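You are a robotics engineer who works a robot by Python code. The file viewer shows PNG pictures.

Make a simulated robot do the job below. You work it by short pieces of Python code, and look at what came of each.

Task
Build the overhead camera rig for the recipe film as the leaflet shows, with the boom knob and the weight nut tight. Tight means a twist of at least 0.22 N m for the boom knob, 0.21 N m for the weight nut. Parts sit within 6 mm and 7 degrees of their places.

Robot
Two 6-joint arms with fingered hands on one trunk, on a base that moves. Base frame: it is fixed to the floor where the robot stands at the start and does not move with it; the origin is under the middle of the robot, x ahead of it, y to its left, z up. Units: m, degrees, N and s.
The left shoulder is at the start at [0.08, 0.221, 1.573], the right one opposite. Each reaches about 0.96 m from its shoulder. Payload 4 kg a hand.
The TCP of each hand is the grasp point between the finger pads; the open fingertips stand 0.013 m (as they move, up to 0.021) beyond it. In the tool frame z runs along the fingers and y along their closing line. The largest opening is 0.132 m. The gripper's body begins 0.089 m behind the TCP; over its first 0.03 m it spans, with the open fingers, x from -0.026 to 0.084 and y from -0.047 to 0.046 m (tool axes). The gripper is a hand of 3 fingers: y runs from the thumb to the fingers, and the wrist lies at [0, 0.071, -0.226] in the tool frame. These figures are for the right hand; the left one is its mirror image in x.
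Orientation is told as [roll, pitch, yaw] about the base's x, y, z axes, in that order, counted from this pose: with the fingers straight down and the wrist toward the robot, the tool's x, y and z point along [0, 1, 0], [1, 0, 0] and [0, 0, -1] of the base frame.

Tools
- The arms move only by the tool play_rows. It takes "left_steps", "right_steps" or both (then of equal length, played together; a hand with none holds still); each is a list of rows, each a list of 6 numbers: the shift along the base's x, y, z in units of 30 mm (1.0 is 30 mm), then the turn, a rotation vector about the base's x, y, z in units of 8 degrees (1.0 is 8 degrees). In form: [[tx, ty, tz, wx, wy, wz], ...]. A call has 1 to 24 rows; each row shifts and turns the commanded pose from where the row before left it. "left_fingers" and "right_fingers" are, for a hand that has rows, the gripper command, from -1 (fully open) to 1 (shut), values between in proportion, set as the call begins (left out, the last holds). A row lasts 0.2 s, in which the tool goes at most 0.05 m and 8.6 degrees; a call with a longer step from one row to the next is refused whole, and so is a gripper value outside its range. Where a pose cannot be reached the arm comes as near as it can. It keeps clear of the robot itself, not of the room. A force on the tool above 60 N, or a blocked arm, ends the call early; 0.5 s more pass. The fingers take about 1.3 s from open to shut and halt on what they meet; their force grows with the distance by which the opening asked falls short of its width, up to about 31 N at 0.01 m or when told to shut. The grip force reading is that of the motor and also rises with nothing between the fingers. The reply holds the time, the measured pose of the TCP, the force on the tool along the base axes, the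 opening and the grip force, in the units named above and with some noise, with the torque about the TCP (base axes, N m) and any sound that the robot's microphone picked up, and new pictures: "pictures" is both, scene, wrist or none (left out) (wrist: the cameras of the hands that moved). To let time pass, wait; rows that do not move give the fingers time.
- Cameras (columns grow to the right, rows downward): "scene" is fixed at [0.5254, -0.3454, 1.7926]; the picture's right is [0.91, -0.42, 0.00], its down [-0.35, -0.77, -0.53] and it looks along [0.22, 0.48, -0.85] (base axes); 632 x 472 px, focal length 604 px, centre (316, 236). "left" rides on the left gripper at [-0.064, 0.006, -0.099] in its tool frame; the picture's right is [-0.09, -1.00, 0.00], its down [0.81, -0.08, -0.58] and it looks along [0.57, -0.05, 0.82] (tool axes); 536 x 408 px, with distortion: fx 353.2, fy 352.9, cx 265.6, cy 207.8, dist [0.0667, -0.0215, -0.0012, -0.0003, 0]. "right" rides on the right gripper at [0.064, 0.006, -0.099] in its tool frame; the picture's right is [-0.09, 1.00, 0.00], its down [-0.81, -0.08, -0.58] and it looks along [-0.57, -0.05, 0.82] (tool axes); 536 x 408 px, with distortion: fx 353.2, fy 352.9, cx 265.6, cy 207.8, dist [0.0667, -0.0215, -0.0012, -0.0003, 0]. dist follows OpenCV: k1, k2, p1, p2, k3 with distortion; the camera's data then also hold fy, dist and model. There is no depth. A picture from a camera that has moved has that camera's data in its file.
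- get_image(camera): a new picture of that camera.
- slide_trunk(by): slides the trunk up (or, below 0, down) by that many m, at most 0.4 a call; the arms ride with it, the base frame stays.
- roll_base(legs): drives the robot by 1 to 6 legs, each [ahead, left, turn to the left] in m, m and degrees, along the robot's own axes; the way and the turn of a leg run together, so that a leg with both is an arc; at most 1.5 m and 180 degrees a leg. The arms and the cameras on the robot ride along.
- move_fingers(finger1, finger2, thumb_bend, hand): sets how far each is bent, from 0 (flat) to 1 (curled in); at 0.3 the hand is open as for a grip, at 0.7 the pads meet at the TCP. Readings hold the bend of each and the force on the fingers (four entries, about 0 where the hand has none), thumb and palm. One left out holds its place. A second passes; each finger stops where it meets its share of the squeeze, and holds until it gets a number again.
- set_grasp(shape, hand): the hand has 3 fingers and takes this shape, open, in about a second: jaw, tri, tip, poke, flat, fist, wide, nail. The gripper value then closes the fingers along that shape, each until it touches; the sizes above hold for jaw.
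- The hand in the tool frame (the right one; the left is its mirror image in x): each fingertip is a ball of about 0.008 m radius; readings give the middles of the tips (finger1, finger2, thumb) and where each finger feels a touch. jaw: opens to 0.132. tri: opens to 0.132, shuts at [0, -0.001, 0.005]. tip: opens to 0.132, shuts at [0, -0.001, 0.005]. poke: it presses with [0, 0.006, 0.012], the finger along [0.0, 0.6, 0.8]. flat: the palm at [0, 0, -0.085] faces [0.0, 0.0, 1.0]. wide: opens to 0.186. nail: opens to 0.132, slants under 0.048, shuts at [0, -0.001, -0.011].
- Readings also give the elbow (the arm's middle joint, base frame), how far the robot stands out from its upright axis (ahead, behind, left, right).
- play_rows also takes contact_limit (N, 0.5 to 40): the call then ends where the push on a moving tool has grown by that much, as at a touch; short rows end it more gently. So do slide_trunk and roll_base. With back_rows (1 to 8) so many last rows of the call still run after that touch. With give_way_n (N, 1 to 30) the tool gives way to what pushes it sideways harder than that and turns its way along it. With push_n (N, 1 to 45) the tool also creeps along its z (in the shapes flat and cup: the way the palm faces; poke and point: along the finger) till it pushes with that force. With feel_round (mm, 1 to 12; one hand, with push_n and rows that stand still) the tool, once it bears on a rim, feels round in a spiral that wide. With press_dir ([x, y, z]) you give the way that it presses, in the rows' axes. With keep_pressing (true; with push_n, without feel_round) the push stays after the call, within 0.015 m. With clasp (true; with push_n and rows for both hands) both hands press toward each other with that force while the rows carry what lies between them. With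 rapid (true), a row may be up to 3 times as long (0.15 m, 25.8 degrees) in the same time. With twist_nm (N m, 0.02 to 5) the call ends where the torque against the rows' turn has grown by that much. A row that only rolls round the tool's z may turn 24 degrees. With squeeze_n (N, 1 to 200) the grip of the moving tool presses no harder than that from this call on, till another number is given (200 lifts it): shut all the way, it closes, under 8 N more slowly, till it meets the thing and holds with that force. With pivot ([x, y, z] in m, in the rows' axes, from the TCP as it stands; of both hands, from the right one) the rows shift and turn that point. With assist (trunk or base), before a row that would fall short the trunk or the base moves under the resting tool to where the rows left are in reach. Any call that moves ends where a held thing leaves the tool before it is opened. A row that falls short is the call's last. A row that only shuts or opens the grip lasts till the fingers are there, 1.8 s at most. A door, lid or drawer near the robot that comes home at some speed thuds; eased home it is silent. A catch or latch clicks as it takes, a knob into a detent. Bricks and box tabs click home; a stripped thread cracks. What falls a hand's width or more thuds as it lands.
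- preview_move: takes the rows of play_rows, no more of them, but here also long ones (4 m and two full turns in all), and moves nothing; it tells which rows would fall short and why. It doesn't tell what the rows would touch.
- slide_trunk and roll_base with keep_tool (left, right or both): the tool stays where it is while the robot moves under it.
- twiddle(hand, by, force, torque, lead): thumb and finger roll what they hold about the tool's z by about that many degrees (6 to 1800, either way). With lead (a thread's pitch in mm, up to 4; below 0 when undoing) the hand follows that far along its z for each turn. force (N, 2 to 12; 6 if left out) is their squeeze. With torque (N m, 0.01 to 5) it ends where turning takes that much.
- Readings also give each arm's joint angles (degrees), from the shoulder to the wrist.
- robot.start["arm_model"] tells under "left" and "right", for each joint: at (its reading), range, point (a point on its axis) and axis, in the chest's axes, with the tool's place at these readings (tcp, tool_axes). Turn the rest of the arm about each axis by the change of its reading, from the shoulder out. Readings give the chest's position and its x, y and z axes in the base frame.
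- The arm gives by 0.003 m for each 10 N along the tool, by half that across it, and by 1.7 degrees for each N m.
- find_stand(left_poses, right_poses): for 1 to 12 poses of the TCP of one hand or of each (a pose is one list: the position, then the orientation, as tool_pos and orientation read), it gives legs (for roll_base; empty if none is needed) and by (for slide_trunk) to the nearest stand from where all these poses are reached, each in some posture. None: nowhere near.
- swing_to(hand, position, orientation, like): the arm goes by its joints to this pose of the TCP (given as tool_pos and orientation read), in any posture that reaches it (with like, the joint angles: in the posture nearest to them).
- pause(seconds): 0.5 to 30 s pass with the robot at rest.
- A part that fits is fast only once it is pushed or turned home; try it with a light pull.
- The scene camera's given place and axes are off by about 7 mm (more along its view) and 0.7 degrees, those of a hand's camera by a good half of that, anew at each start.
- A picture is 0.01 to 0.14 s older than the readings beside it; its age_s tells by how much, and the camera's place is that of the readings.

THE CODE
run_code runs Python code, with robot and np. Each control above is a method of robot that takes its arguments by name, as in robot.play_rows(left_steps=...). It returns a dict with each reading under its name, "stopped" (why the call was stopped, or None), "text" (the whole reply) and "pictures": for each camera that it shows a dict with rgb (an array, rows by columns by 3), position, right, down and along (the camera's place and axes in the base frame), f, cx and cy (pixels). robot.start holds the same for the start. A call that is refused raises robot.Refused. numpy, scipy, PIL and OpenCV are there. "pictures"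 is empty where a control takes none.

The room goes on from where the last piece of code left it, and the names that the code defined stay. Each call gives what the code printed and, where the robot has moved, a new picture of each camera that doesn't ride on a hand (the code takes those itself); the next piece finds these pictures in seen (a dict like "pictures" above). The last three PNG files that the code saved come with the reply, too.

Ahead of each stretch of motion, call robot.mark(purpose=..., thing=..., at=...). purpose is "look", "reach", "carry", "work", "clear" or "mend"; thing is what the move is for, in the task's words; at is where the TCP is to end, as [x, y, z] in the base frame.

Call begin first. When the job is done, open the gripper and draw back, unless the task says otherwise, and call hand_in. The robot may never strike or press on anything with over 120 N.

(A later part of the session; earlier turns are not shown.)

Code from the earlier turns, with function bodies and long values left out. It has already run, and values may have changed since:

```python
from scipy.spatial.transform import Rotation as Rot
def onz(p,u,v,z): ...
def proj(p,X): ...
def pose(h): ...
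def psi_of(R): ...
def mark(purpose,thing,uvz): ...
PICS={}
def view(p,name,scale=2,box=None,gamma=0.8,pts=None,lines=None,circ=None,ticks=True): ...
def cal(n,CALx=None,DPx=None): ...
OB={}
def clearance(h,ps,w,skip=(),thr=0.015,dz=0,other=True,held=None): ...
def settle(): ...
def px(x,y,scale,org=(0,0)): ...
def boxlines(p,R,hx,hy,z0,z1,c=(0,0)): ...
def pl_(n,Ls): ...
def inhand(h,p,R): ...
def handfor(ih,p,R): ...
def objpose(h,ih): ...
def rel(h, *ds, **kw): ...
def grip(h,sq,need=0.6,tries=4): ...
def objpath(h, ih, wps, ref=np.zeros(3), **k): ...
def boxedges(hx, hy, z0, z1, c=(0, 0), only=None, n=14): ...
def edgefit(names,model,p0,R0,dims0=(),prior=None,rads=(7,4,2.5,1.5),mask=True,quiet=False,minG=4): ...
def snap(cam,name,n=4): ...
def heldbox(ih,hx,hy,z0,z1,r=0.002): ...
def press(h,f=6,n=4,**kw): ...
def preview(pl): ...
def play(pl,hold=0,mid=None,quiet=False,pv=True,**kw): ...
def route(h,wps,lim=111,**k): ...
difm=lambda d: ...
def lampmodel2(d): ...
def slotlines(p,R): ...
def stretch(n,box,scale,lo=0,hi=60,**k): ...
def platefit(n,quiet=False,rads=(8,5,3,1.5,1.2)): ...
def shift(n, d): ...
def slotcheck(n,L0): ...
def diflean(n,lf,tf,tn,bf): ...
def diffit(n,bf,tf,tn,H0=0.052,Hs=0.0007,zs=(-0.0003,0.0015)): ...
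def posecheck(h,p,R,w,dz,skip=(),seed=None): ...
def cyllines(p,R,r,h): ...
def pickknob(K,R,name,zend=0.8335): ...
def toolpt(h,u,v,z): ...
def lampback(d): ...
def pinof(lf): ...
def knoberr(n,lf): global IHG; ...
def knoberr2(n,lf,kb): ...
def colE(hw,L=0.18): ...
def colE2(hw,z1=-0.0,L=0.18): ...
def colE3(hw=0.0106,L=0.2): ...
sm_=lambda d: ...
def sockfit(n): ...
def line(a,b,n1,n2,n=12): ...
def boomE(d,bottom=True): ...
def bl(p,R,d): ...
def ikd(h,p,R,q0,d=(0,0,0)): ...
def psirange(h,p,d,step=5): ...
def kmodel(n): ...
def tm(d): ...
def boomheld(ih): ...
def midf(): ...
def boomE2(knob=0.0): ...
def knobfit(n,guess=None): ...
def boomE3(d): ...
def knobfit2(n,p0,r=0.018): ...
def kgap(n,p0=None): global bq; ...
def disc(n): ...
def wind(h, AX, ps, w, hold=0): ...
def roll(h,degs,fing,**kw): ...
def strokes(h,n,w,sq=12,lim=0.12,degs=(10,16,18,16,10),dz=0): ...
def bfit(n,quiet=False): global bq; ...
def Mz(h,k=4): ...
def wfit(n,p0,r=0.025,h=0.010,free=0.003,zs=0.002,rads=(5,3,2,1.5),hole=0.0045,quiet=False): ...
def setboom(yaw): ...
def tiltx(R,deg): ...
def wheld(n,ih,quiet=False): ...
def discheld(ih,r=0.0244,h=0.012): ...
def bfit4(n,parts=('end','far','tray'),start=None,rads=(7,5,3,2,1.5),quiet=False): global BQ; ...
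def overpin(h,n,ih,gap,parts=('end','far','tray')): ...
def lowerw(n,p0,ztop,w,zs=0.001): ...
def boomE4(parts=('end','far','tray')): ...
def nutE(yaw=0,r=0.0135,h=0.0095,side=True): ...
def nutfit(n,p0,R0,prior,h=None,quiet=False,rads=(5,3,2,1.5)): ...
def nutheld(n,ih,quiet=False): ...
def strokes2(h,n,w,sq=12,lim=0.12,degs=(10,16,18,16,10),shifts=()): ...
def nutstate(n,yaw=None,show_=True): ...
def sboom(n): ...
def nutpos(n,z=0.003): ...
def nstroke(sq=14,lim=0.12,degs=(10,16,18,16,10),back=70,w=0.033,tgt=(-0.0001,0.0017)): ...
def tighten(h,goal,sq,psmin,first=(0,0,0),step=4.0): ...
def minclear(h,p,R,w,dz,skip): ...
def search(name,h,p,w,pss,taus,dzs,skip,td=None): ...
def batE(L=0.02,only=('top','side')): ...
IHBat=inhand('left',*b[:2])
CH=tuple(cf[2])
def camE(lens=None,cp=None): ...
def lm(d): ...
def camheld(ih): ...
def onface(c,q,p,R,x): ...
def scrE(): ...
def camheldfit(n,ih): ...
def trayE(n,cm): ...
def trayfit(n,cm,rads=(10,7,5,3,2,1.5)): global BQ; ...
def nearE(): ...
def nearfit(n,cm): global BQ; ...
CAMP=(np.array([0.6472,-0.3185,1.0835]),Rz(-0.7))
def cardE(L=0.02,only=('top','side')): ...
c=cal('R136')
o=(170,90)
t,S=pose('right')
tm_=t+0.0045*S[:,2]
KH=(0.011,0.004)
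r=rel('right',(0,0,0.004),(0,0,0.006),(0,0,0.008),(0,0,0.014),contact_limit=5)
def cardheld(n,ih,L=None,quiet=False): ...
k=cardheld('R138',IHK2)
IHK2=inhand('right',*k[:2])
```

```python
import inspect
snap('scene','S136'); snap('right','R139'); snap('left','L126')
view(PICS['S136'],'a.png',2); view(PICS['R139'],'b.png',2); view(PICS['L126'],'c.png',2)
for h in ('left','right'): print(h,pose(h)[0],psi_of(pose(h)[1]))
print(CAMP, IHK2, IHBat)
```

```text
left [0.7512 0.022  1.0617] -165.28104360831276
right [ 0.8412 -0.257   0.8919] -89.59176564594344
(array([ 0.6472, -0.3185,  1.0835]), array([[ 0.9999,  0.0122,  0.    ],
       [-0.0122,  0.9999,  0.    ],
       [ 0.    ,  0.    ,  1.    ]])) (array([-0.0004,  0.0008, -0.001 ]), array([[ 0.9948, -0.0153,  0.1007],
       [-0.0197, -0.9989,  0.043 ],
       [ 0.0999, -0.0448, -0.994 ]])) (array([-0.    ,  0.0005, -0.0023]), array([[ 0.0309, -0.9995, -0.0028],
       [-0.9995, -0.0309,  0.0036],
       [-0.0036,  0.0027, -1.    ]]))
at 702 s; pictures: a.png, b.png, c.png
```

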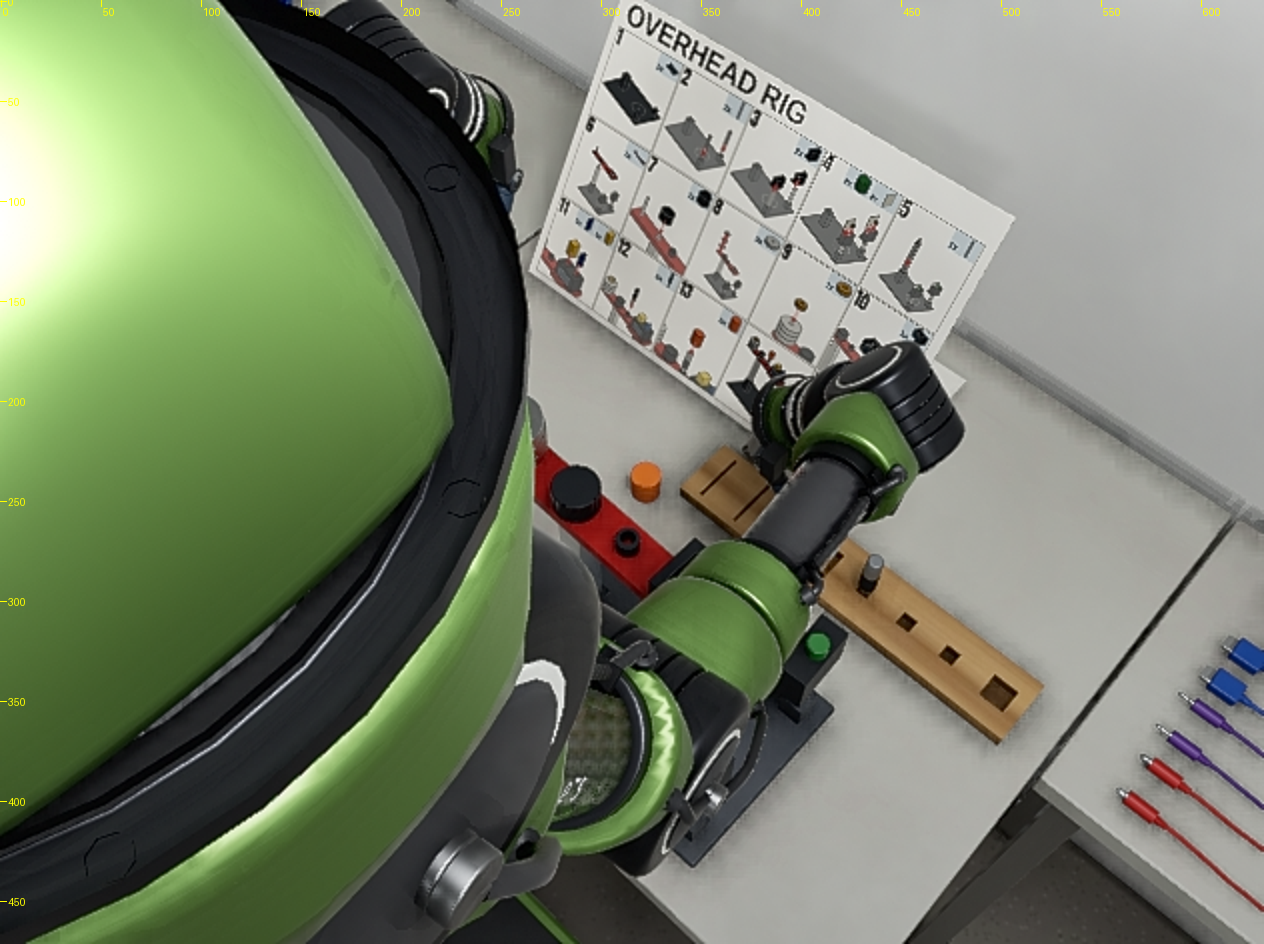

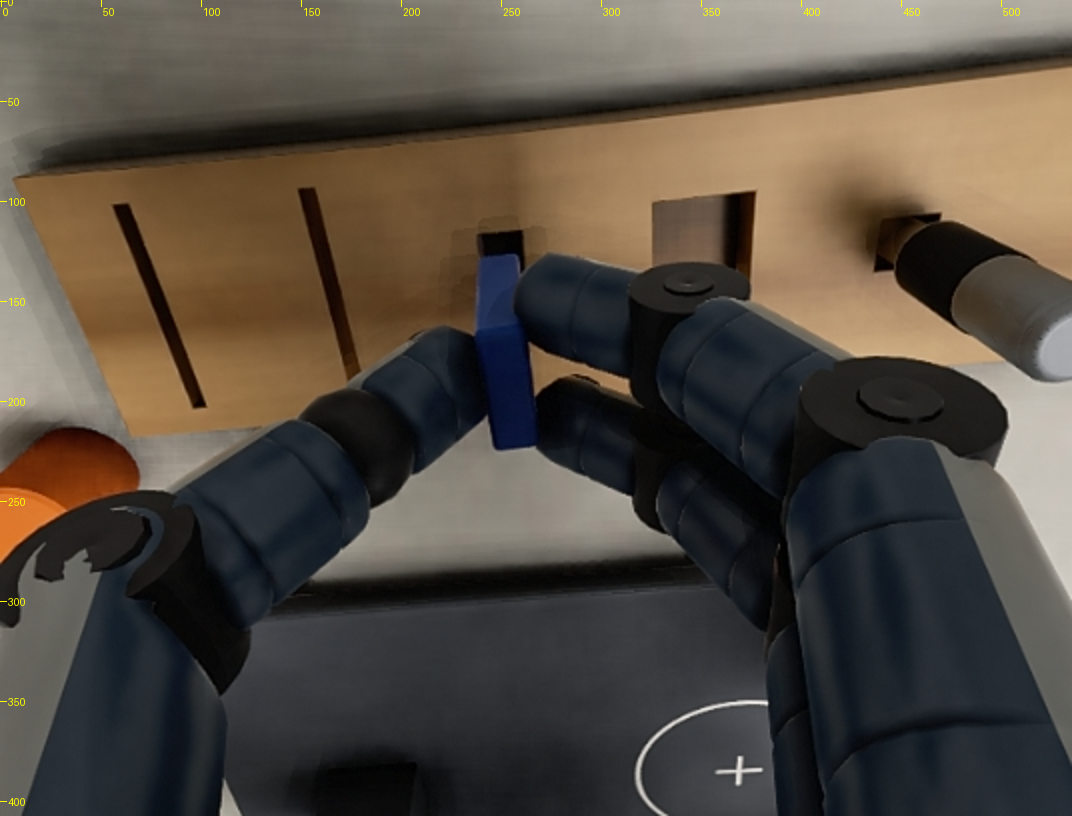

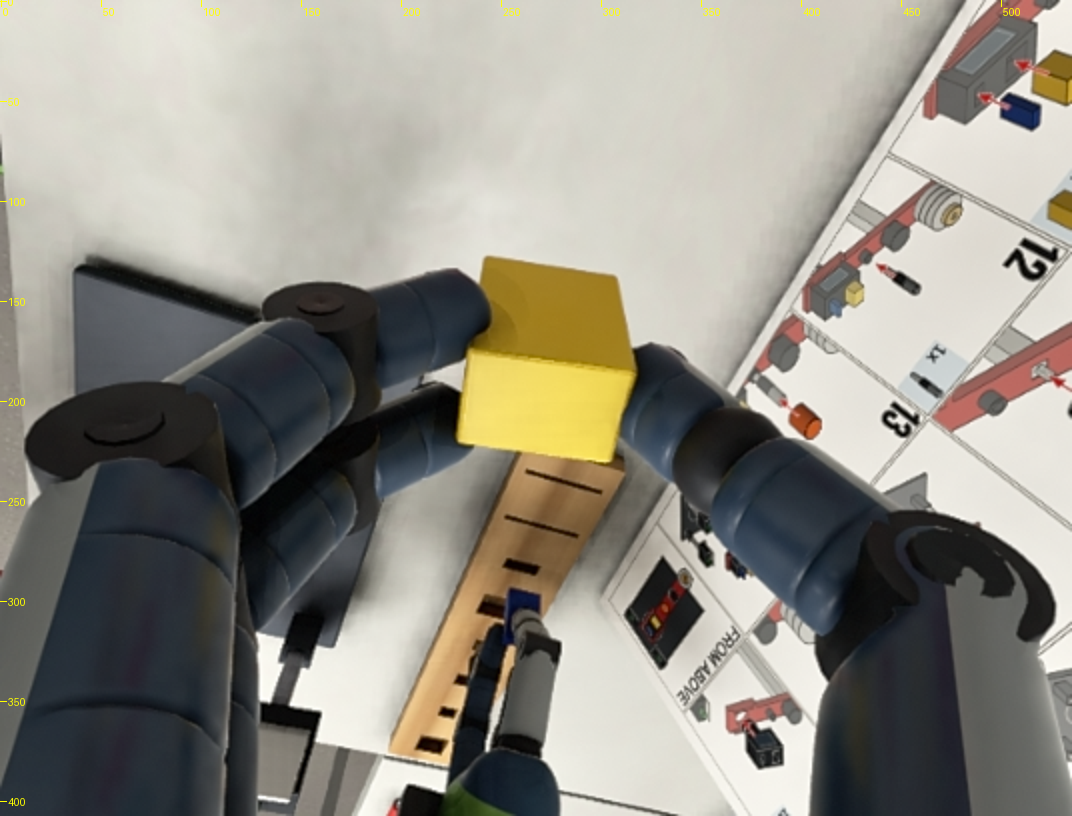

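```python
SLK=CAMP[0]+CAMP[1]@np.array([0.0005,-0.0224,0]); SLB=CAMP[0]+CAMP[1]@np.array([0.0004,0.0173,0]); print(SLK,SLB)
p,R=objpose('right',IHK2); print(p,np.degrees(Rot.from_matrix(R).as_rotvec()))
Rk=CAMP[1]
tgt=SLK+[0,0,0.0382+0.008]
print(handfor(IHK2,tgt,Rk)[0],psi_of(handfor(IHK2,tgt,Rk)[1]))
HK=heldbox(IHK2,0.011,0.004,-0.0382,0)
wps=[(p+[0,0,0.05],None),(np.array([0.80,-0.275,1.05]),Rk),(np.array([0.73,-0.315,1.135]),Rk),(np.array([0.67,-0.337,1.138]),Rk,0.03),(tgt,Rk,0.015)]
pl=objpath('right',IHK2,wps,v=0.04)
clearance('right',pl['right'],0.008,thr=0.03,held=HK)
print(preview(pl))
for q,S in pl['right']: print(q.round(3),end=' ')
```

```text
[ 0.6474 -0.3409  1.0835] [ 0.6478 -0.3012  1.0835]
[ 0.8407 -0.2577  0.8929] [2.3675 0.4535 1.5302]
[ 0.648  -0.3402  1.1287] -91.83267871801822
right 13 rows; short: [] qmin [  -8  -13   65   36 -111   86] qmax [  1  15 135  41 -73 111] | near: {'camP': (5, 12, 'held')}
True
[ 0.841 -0.257  0.907] [ 0.838 -0.258  0.938] [ 0.829 -0.262  0.974] [ 0.816 -0.268  1.009] [ 0.801 -0.275  1.042] [ 0.781 -0.285  1.072] [ 0.759 -0.298  1.099] [ 0.736 -0.31   1.123] [ 0.711 -0.321  1.134] [ 0.685 -0.331  1.136] [ 0.665 -0.337  1.134] [ 0.653 -0.339  1.131] [ 0.648 -0.34   1.129]
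at 702 s; pictures: scene
```

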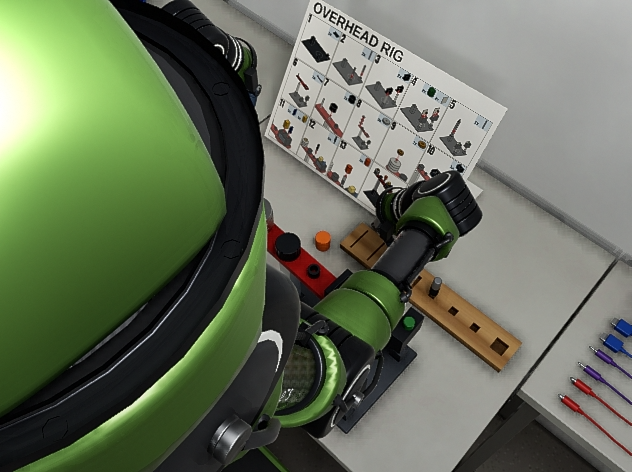

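```python
tgt=SLK+[0,0,0.0382+0.010]
wps=[(p+[0,0,0.05],None),(np.array([0.80,-0.275,1.055]),Rk),(np.array([0.735,-0.315,1.138]),Rk),(np.array([0.67,-0.337,1.140]),Rk,0.03),(tgt,Rk,0.012)]
pl=objpath('right',IHK2,wps,v=0.04)
clearance('right',pl['right'],0.008,thr=0.03,held=HK)
mark('carry','card',pl['right'][-1][0])
r=play(pl,hold=1)
settle()
snap('right','R140'); view(PICS['R140'],'a.png',2,gamma=0.6)
print(pose('right')[0])
```

```text
right 13 rows; short: [] qmin [  -8  -13   65   36 -111   87] qmax [  1  15 135  41 -73 111] | near: {'camP': (7, 12, 'held')}
t=704.6 right uvz [ 0.6466 -0.3388  1.1309] psi -92.3 z [ 0.098 -0.045 -0.994] F [ 0.1  0.3 -0.8] M [-0.02  0.01 -0.01] w 0.0054 gf 8.3 ff [3.4, 3.6, 0.0, 0.1, 6.9, 0.1] q [   1  -13  136   40 -110  108]
  > right joints allow a turn about the tool's z of: [60.0, 0.0]
  > right_touch: [[0.0108, 0.004, 0.0051], [-0.0102, 0.0047, 0.0053], [0.0013, -0.0038, 0.004]]
[ 0.6464 -0.339   1.1308]
at 705 s; pictures: scene, a.png
```

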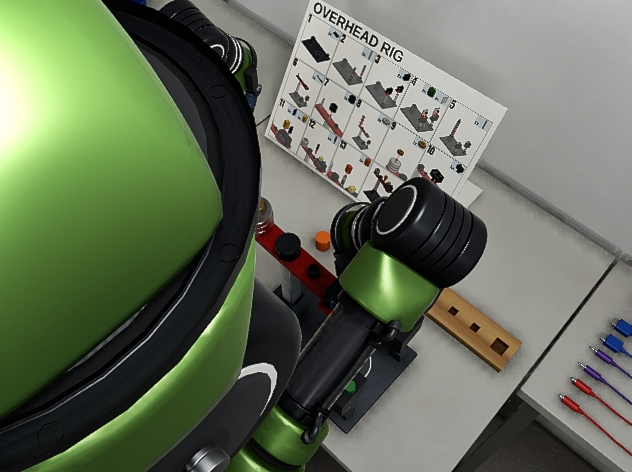

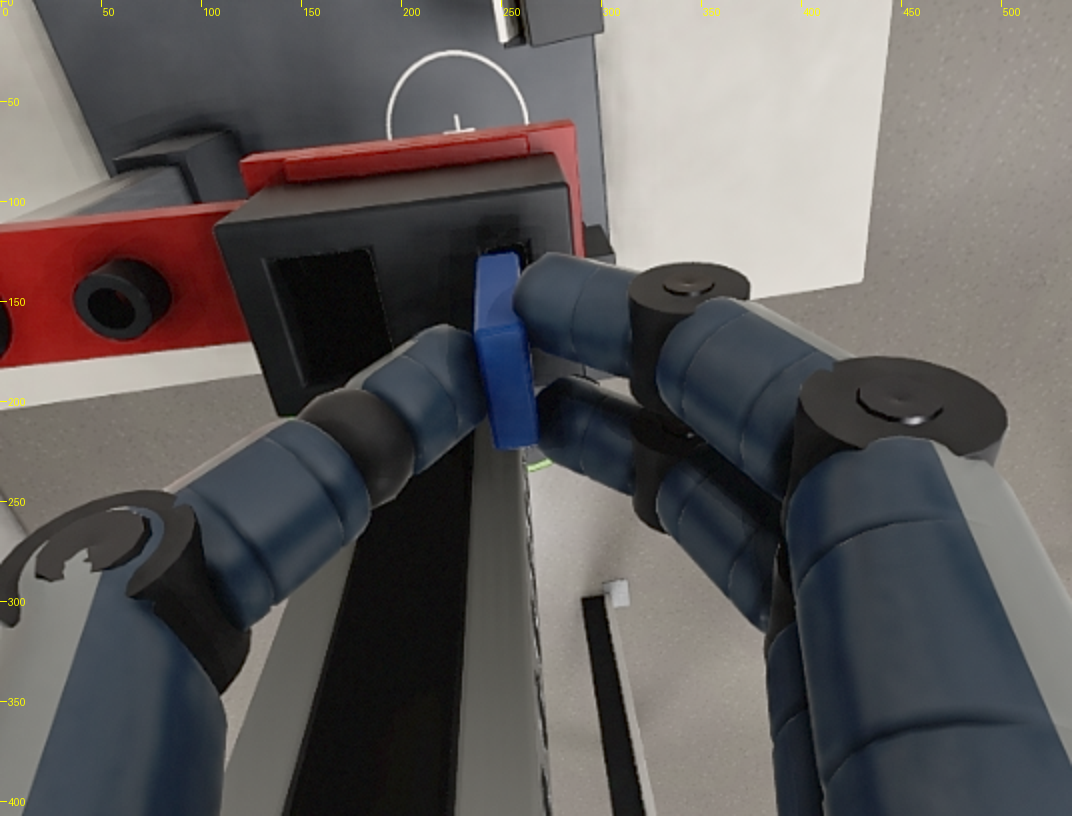

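```python
f=cardheld('R140',IHK2,L=0.0382); KP=f[:2]
def camtopE(d=None):
    E=boxedges(CH[0],CH[1],-0.03,0,only=('top','side'),n=14)
    return E
fc=edgefit(['R140'],camtopE,CAMP[0],CAMP[1],prior=lambda x,R:[x[3]/0.02,x[4]/0.02,(x[2]-1.0835)/0.002],rads=(8,5,3,2,1.5))
def rect(c,R,cx,cy,hx,hy,z=0): return [c+R@np.array([cx+a*hx,cy+b*hy,z]) for a,b in((1,1),(1,-1),(-1,-1),(-1,1),(1,1))]
C=cal('R140')
L=[proj(C,rect(fc[0],fc[1],0,0,CH[0],CH[1])),proj(C,rect(fc[0],fc[1],0.0005,-0.0224,0.0125,0.005)),proj(C,rect(fc[0],fc[1],0.0004,0.0173,0.01535,0.011)),proj(C,rect(KP[0],KP[1],0,0,*KH)),proj(C,rect(KP[0],KP[1],0,0,*KH,-0.0382))]
view(PICS['R140'],'a.png',5,box=(90,50,320,240),gamma=0.45,lines=L)
view(PICS['R140'],'b.png',5,box=(90,50,320,240),gamma=0.45)
kb=KP[0]+KP[1]@[0,0,-0.0382]; print('card bottom in camera frame',(fc[1].T@(kb-fc[0])*1000).round(1),'rot',np.degrees(Rot.from_matrix(fc[1].T@KP[1]).as_rotvec()).round(1))
```

```text
['R140'] pos [ 0.6459 -0.3397  1.1315] moved [ 0.  -0.  -0.3] yaw -0.8 tilt [-0.  -0.3] dims [] n [70] rms 0.26 sd [0.2 0.1 0.4] [0.3 0.2 0.5]
['R140'] pos [ 0.6444 -0.3183  1.0816] moved [-2.8  0.2 -1.9] yaw -1.0 tilt [0.3 0.1] dims [] n [56] rms 0.27 sd [0.1 0.1 0.3] [0.5 0.4 0.2]
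card bottom in camera frame [  1.9 -21.3  11.6] rot [ 0.4 -0.3  0.2]
at 705 s; pictures: a.png, b.png
```

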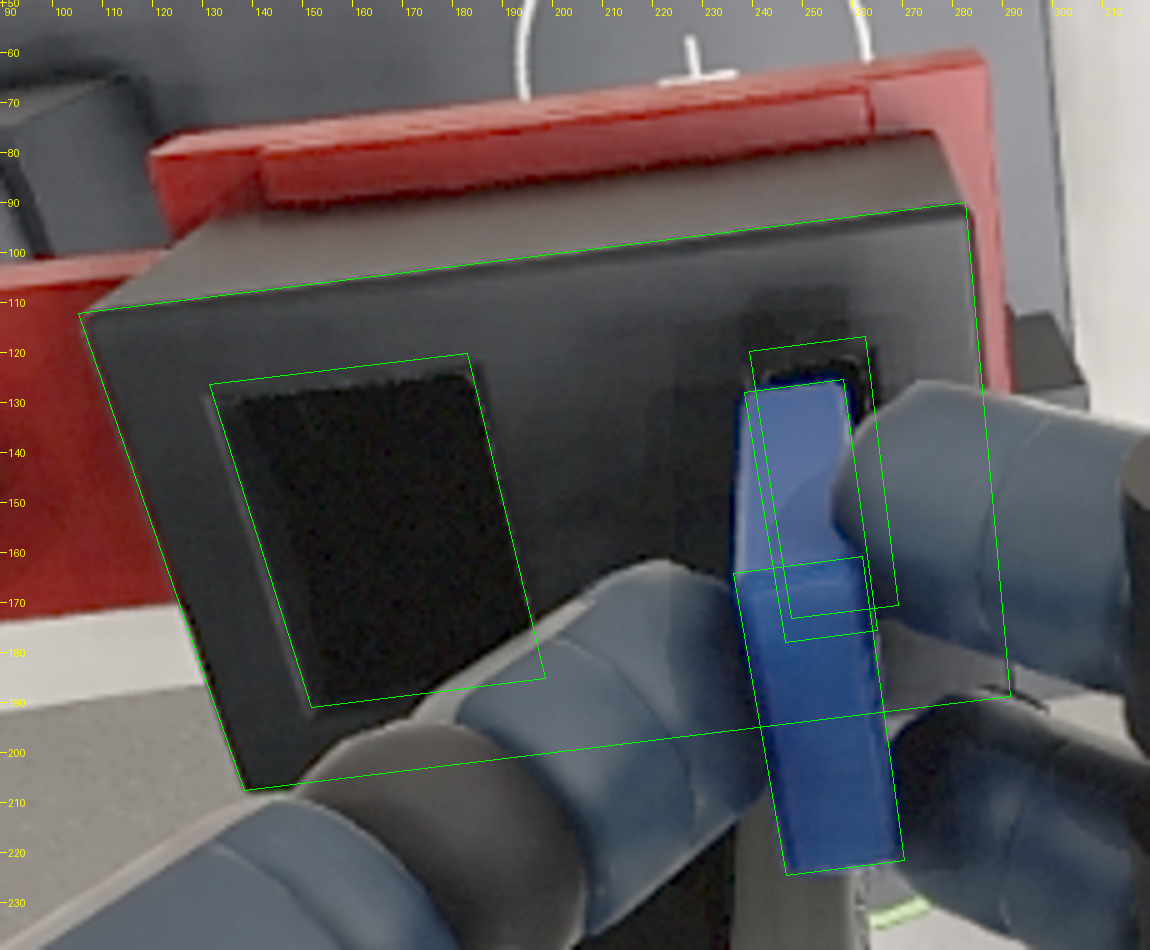

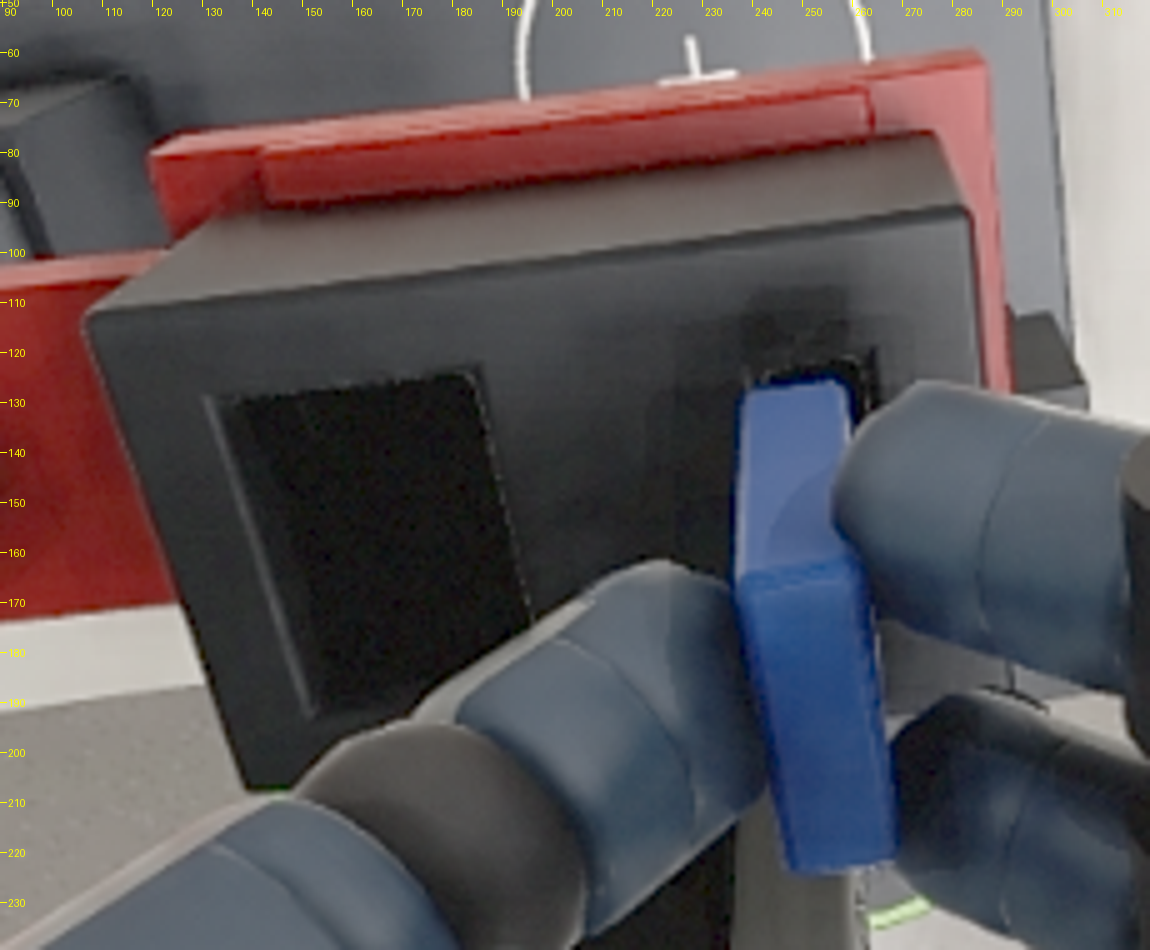

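```python
mark('carry','card',(0.647,-0.341,1.103))
rel('right',(-0.0010,-0.0007,-0.003),(-0.0006,-0.0005,-0.003),(0,0,-0.0025))
settle(); snap('right','R141')
def cardrel(n,ih,fc0):
    f=cardheld(n,ih,L=0.0382); KP=f[:2]
    fc=edgefit([n],camtopE,fc0[0],fc0[1],prior=lambda x,R:[x[3]/0.02,x[4]/0.02,(x[2]-1.082)/0.002],rads=(8,5,3,2,1.5))
    C=cal(n)
    L=[proj(C,rect(fc[0],fc[1],0,0,CH[0],CH[1])),proj(C,rect(fc[0],fc[1],0.0,-0.0226,0.0125,0.0055)),proj(C,rect(fc[0],fc[1],0.0,0.0171,0.0155,0.0115)),proj(C,rect(KP[0],KP[1],0,0,*KH)),proj(C,rect(KP[0],KP[1],0,0,*KH,-0.0382))]
    view(PICS[n],'a.png',5,box=(70,50,320,260),gamma=0.45,lines=L)
    view(PICS[n],'b.png',5,box=(70,50,320,260),gamma=0.45)
    kb=KP[0]+KP[1]@[0,0,-0.0382]; print('card bottom in camera frame',(fc[1].T@(kb-fc[0])*1000).round(1),'rot',np.degrees(Rot.from_matrix(fc[1].T@KP[1]).as_rotvec()).round(1))
    return KP,fc
KP,fc=cardrel('R141',IHK2,fc)
```

```text
t=706.3 right uvz [ 0.6442 -0.3397  1.1206] psi -92.3 z [ 0.097 -0.046 -0.994] F [-0.2  0.3  0.4] M [-0.05 -0.01  0.01] w 0.0054 gf 8.5 ff [3.4, 3.7, 0.0, 0.1, 7.0, 0.0] q [   1  -14  135   40 -109  107]
  > right joints allow a turn about the tool's z of: [60.0, -10.0]
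  > right_touch: [[0.0112, 0.0039, 0.0051], [-0.011, 0.0047, 0.0047], [0.0, -0.0039, 0.004]]
['R141'] pos [ 0.6436 -0.3408  1.1213] moved [ 0.1 -0.2 -0.2] yaw -0.2 tilt [ 0.2 -0.3] dims [] n [70] rms 0.27 sd [0.2 0.1 0.4] [0.3 0.2 0.5]
['R141'] pos [ 0.6443 -0.3186  1.0806] moved [-0.1 -0.3 -1. ] yaw -1.0 tilt [0.7 0.3] dims [] n [56] rms 0.26 sd [0.1 0.1 0.2] [0.5 0.4 0.2]
card bottom in camera frame [ -0.4 -22.    2.4] rot [ 0.6 -0.4  0.8]
at 707 s; pictures: scene, a.png, b.png
```

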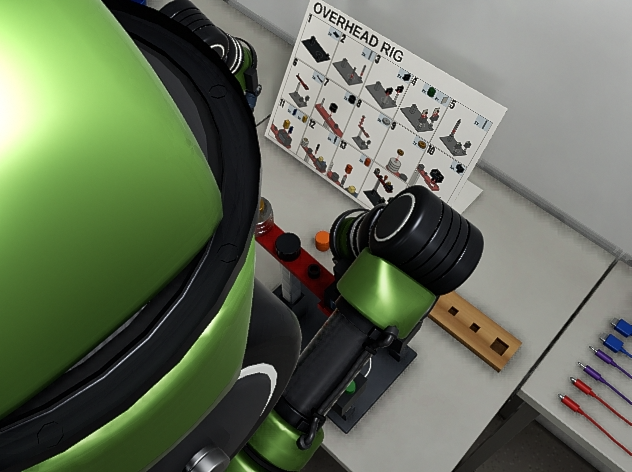

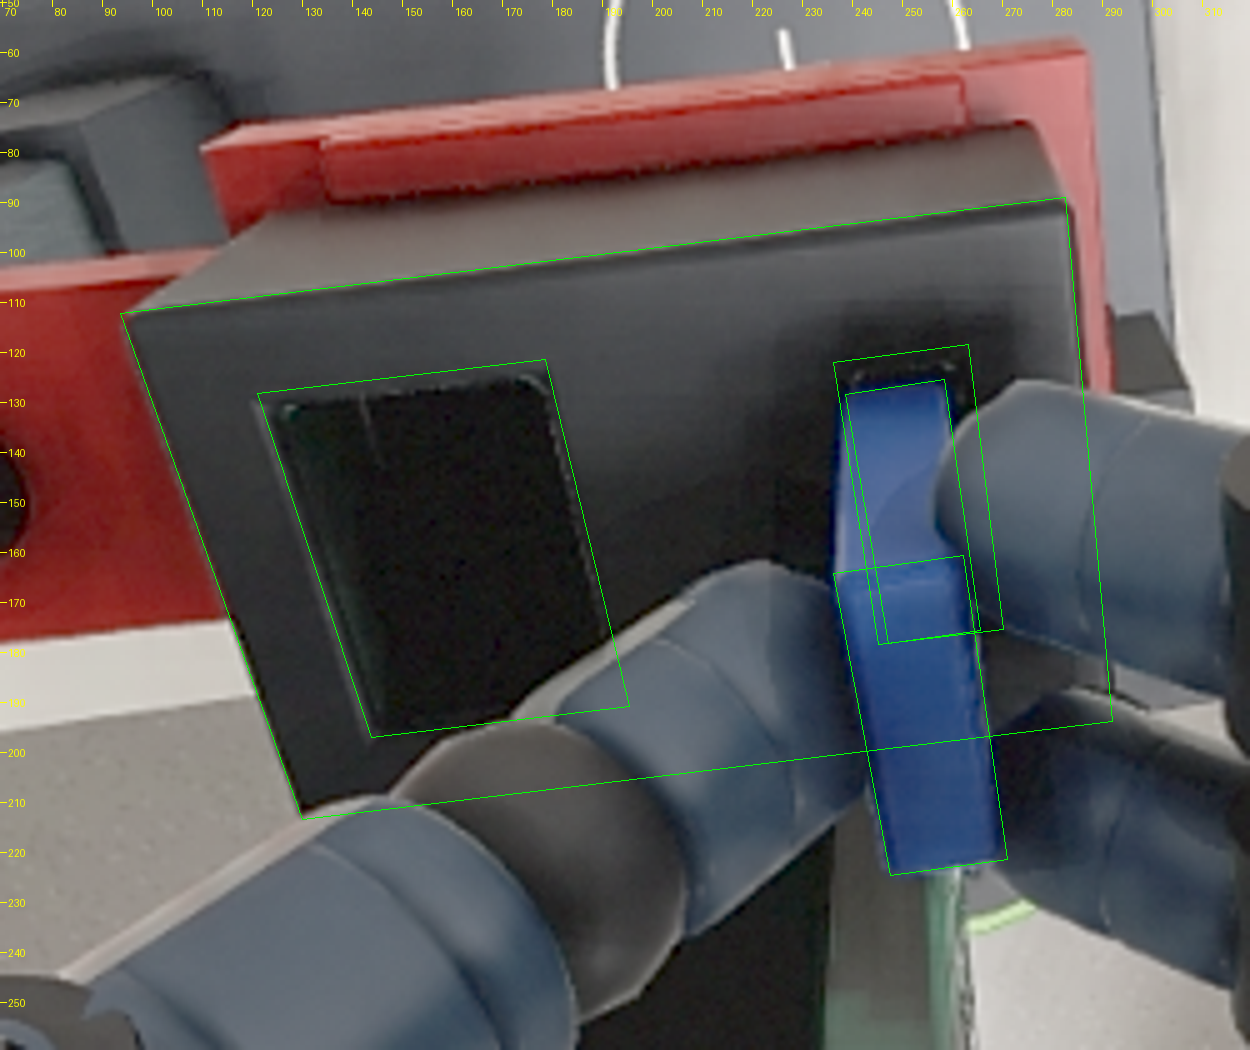

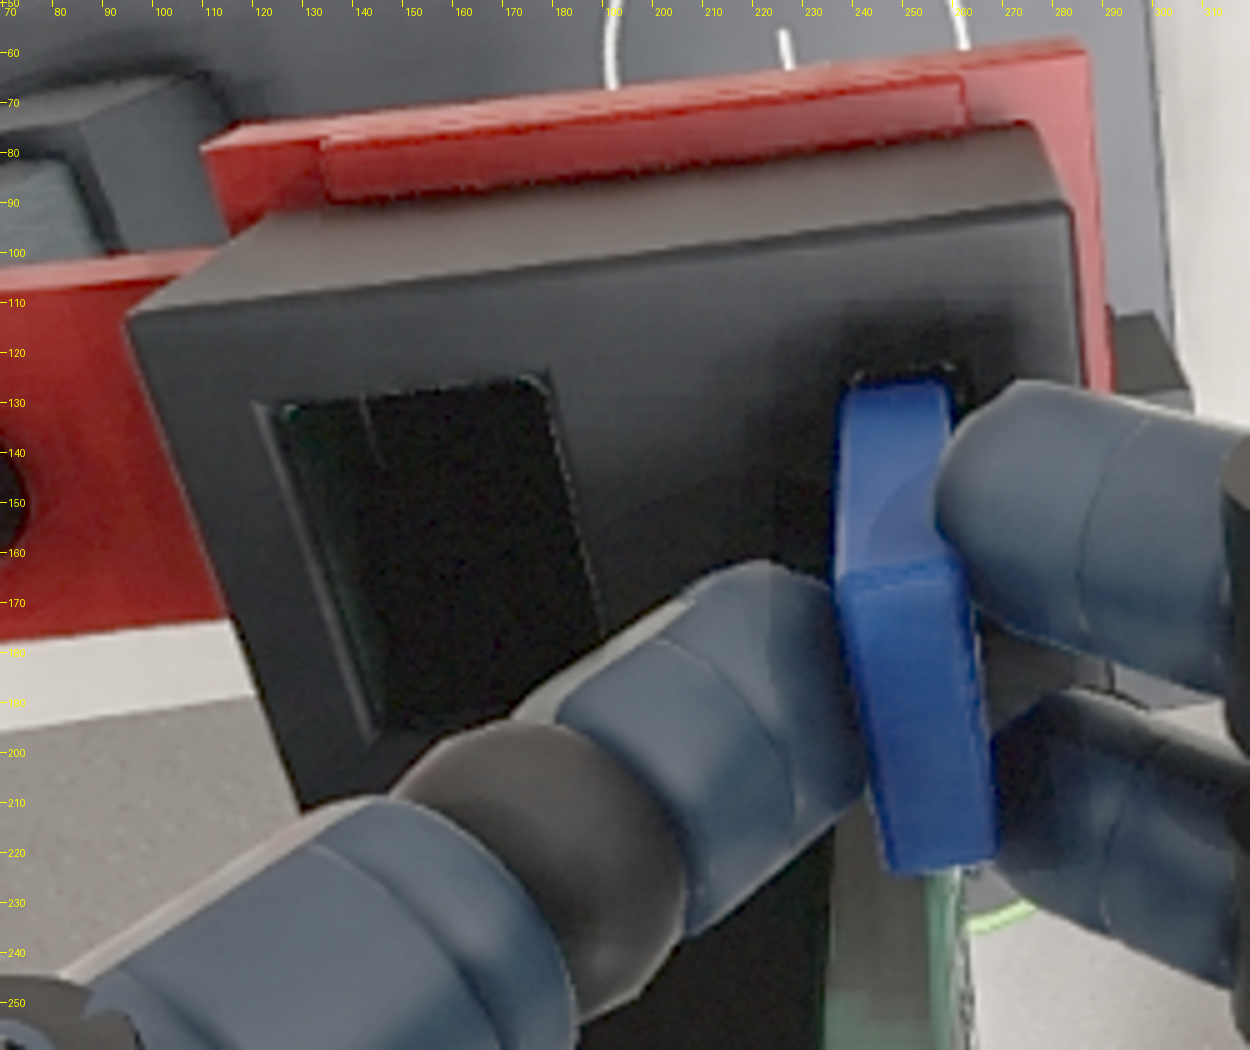

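```python
r=rel('right',(0.0001,-0.0004,-0.0015),*[(0,0,-0.002)]*11,contact_limit=3)
settle(); snap('right','R142')
KP,fc=cardrel('R142',IHK2,fc)
```

```text
STOPPED: stopped in row 8 (right hand): the force on the tool changed by as much as was asked; the commanded pose now lies on the row's line, as far along as the tool got
t=708.9 right uvz [ 0.6447 -0.3395  1.1117] psi -92.3 z [ 0.096 -0.045 -0.994] F [-0.5  0.6 -1.2] M [-0.01 -0.02  0.01] w 0.0036 gf 8.7 ff [3.0, 3.7, 0.1, 0.0, 7.1, 0.1] q [   1  -15  134   40 -108  105]
  > right joints allow a turn about the tool's z of: [70.0, -10.0]
  > stopped in row 8 (right hand): the force on the tool changed by as much as was asked; the commanded pose now lies on the row's line, as far along as the tool got
  > right_touch: [[0.0119, 0.0043, 0.0049], [-0.0097, 0.004, 0.0047], [0.0007, -0.0045, 0.0051]]
['R142'] pos [ 0.6446 -0.3401  1.1127] moved [ 0.5  0.2 -0.2] yaw -1.8 tilt [0.3 0.2] dims [] n [59] rms 0.35 sd [0.3 0.1 0.5] [0.4 0.9 0.5]
['R142'] pos [ 0.6454 -0.3175  1.0828] moved [1.1 1.1 2.1] yaw -1.2 tilt [0.7 0.3] dims [] n [56] rms 0.20 sd [0.1 0.1 0.2] [0.4 0.3 0.2]
card bottom in camera frame [ -0.3 -22.6  -8.4] rot [ 0.2 -0.4 -0.5]
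at 709 s; pictures: scene, a.png, b.png
```

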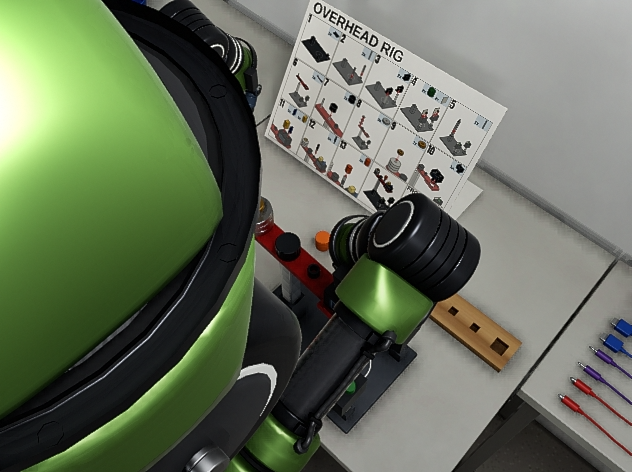

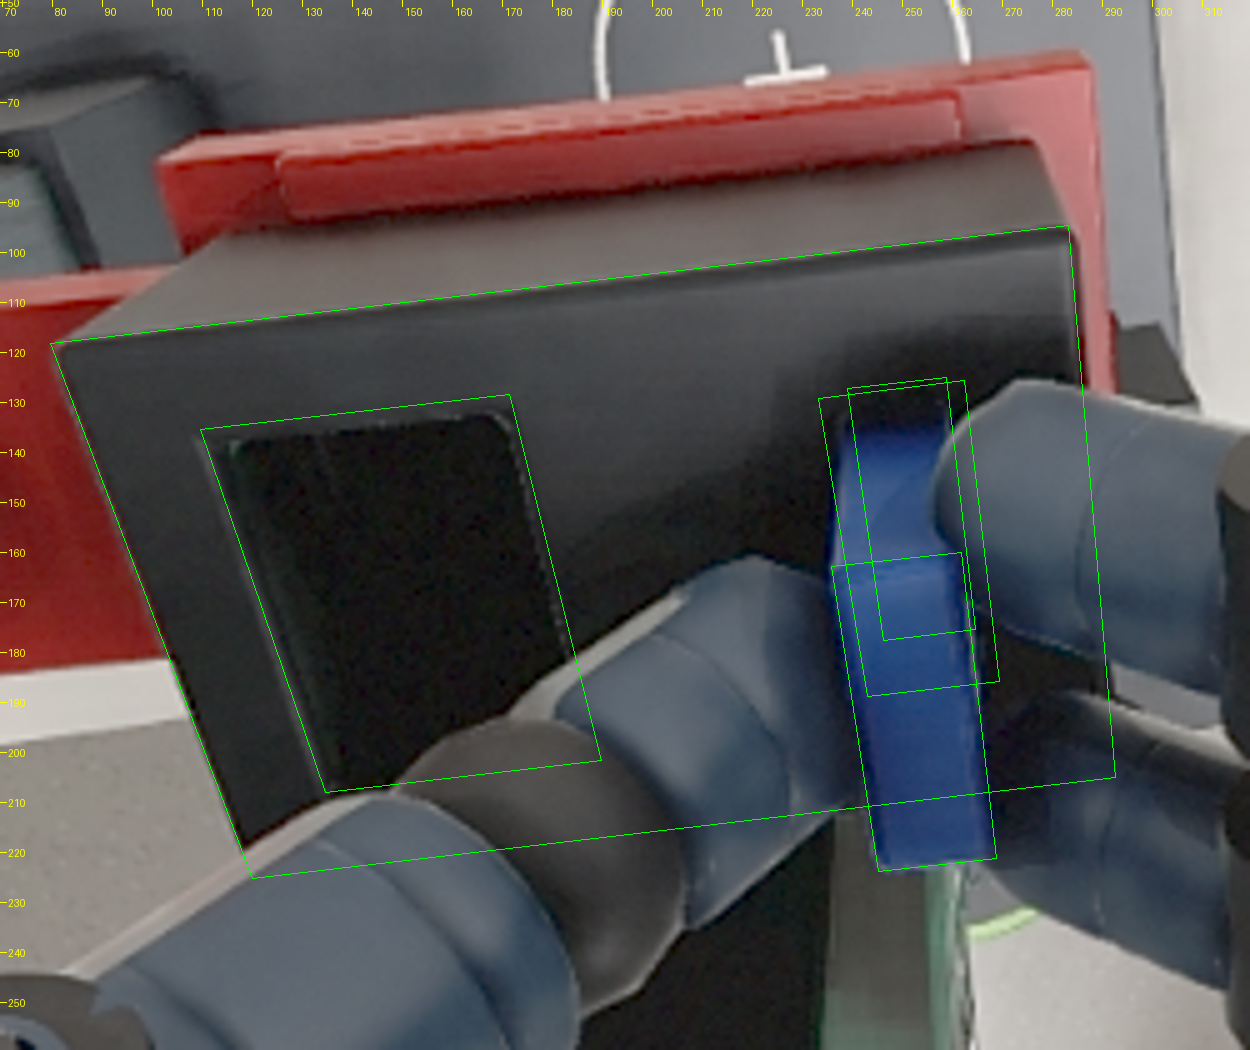

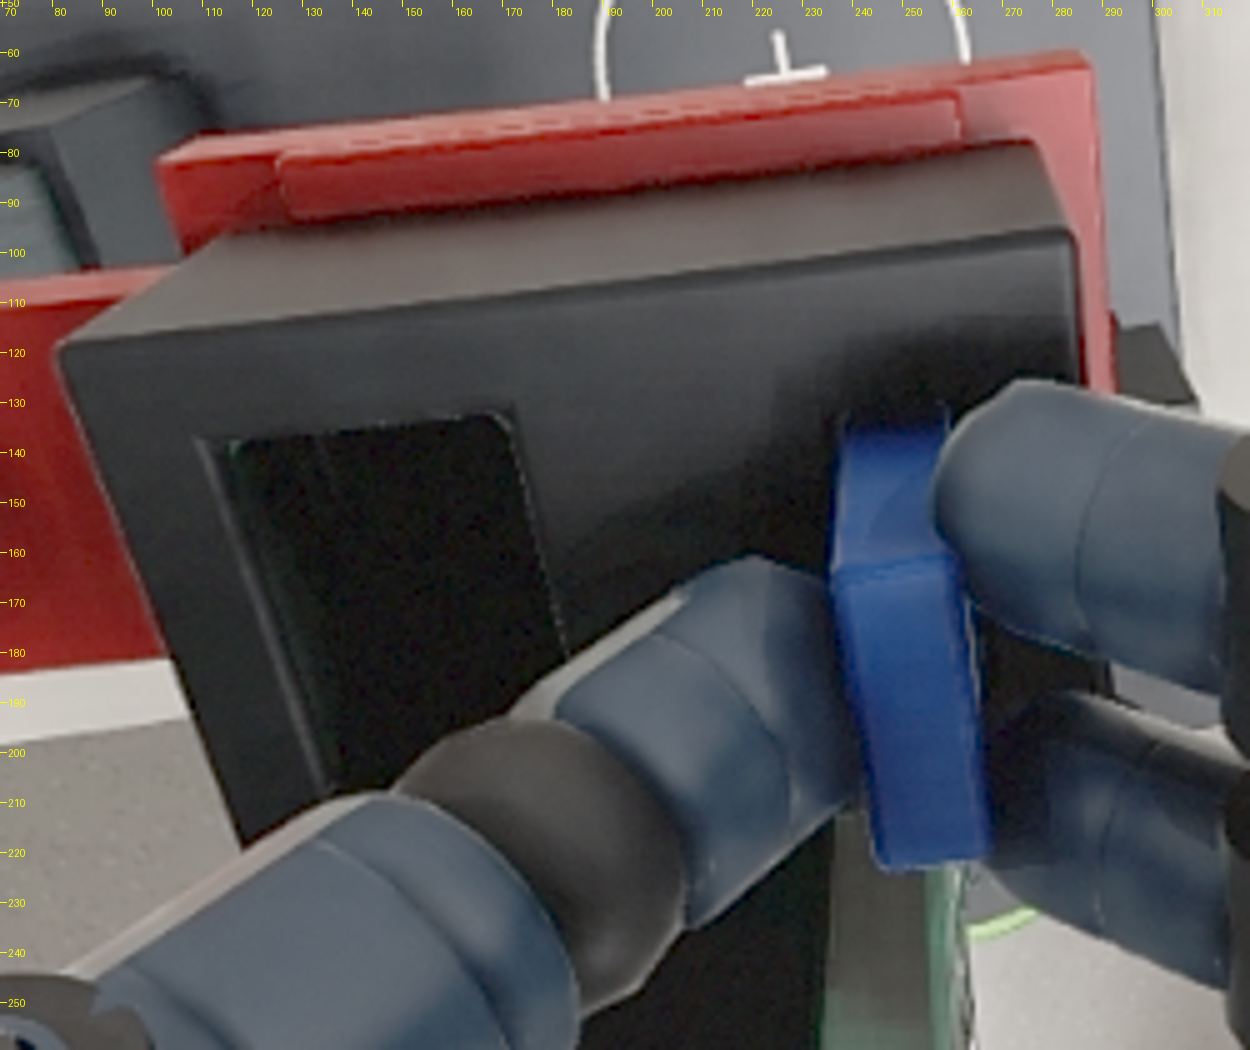

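```python
mark('work','card',(0.645,-0.340,1.10))
r=press('right',6,n=6)
print(r['text'][-600:])
snap('right','R143')
KP,fc=cardrel('R143',IHK2,fc)
```

```text
t=710.9 right uvz [ 0.6436 -0.3402  1.1074] psi -92.2 z [ 0.097 -0.045 -0.994] F [-0.7 -0.8  5.4] M [ 0.02 -0.01  0.01] w 0.0036 gf 8.0 ff [3.6, 5.0, 0.1, 0.1, 7.5, 0.1] q [   1  -16  133   40 -107  104]
  > right joints allow a turn about the tool's z of: [70.0, -10.0]
  > right_touch: [[0.0112, 0.0043, 0.0051], [-0.0096, 0.0041, 0.0052], [-0.0006, -0.0032, 0.004]]
[-0.2, -0.48, 2.46]
0.0121, 0.0102, 0.0043], [-0.0122, 0.0099, 0.0058], [0.0001, -0.0106, 0.0034]]
right_touch: [[0.0112, 0.0043, 0.0051], [-0.0096, 0.0041, 0.0052], [-0.0006, -0.0032, 0.004]]
right_joint angles: [1.4, -15.6, 0.0, 133.2, 39.5, -106.7, 104.5]
right_elbow: [0.4201, -0.2563, 1.2086]
right joints allow a turn about the tool's z of: [70.0, -10.0]
trunk travel left (down, up): [-0.833, 0.007]
robot x, y, heading: [0.3241, -0.0549, 22.5]
stands out: [0.536, 0.29, 0.302, 0.294]
chest position: [0.3265, -0.0585, 1.5805]
chest axes: [[0.9247, 0.3807, -0.0009], [-0.3807, 0.9247, 0.0], [0.0008, 0.0004, 1.0]]
['R143'] pos [ 0.6437 -0.3406  1.1097] moved [0.6 0.3 1.3] yaw -3.0 tilt [-4.5  1.3] dims [] n [67] rms 0.41 sd [0.3 0.1 0.5] [0.5 0.3 0.5]
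['R143'] pos [ 0.6441 -0.3192  1.0823] moved [-1.2 -1.7 -0.4] yaw -1.1 tilt [ 0.9 -0.1] dims [] n [56] rms 0.25 sd [0.1 0.1 0.2] [0.4 0.3 0.2]
card bottom in camera frame [  3.2 -22.2 -10.6] rot [-1.2 -5.4 -1.9]
at 711 s; pictures: scene, a.png, b.png
```

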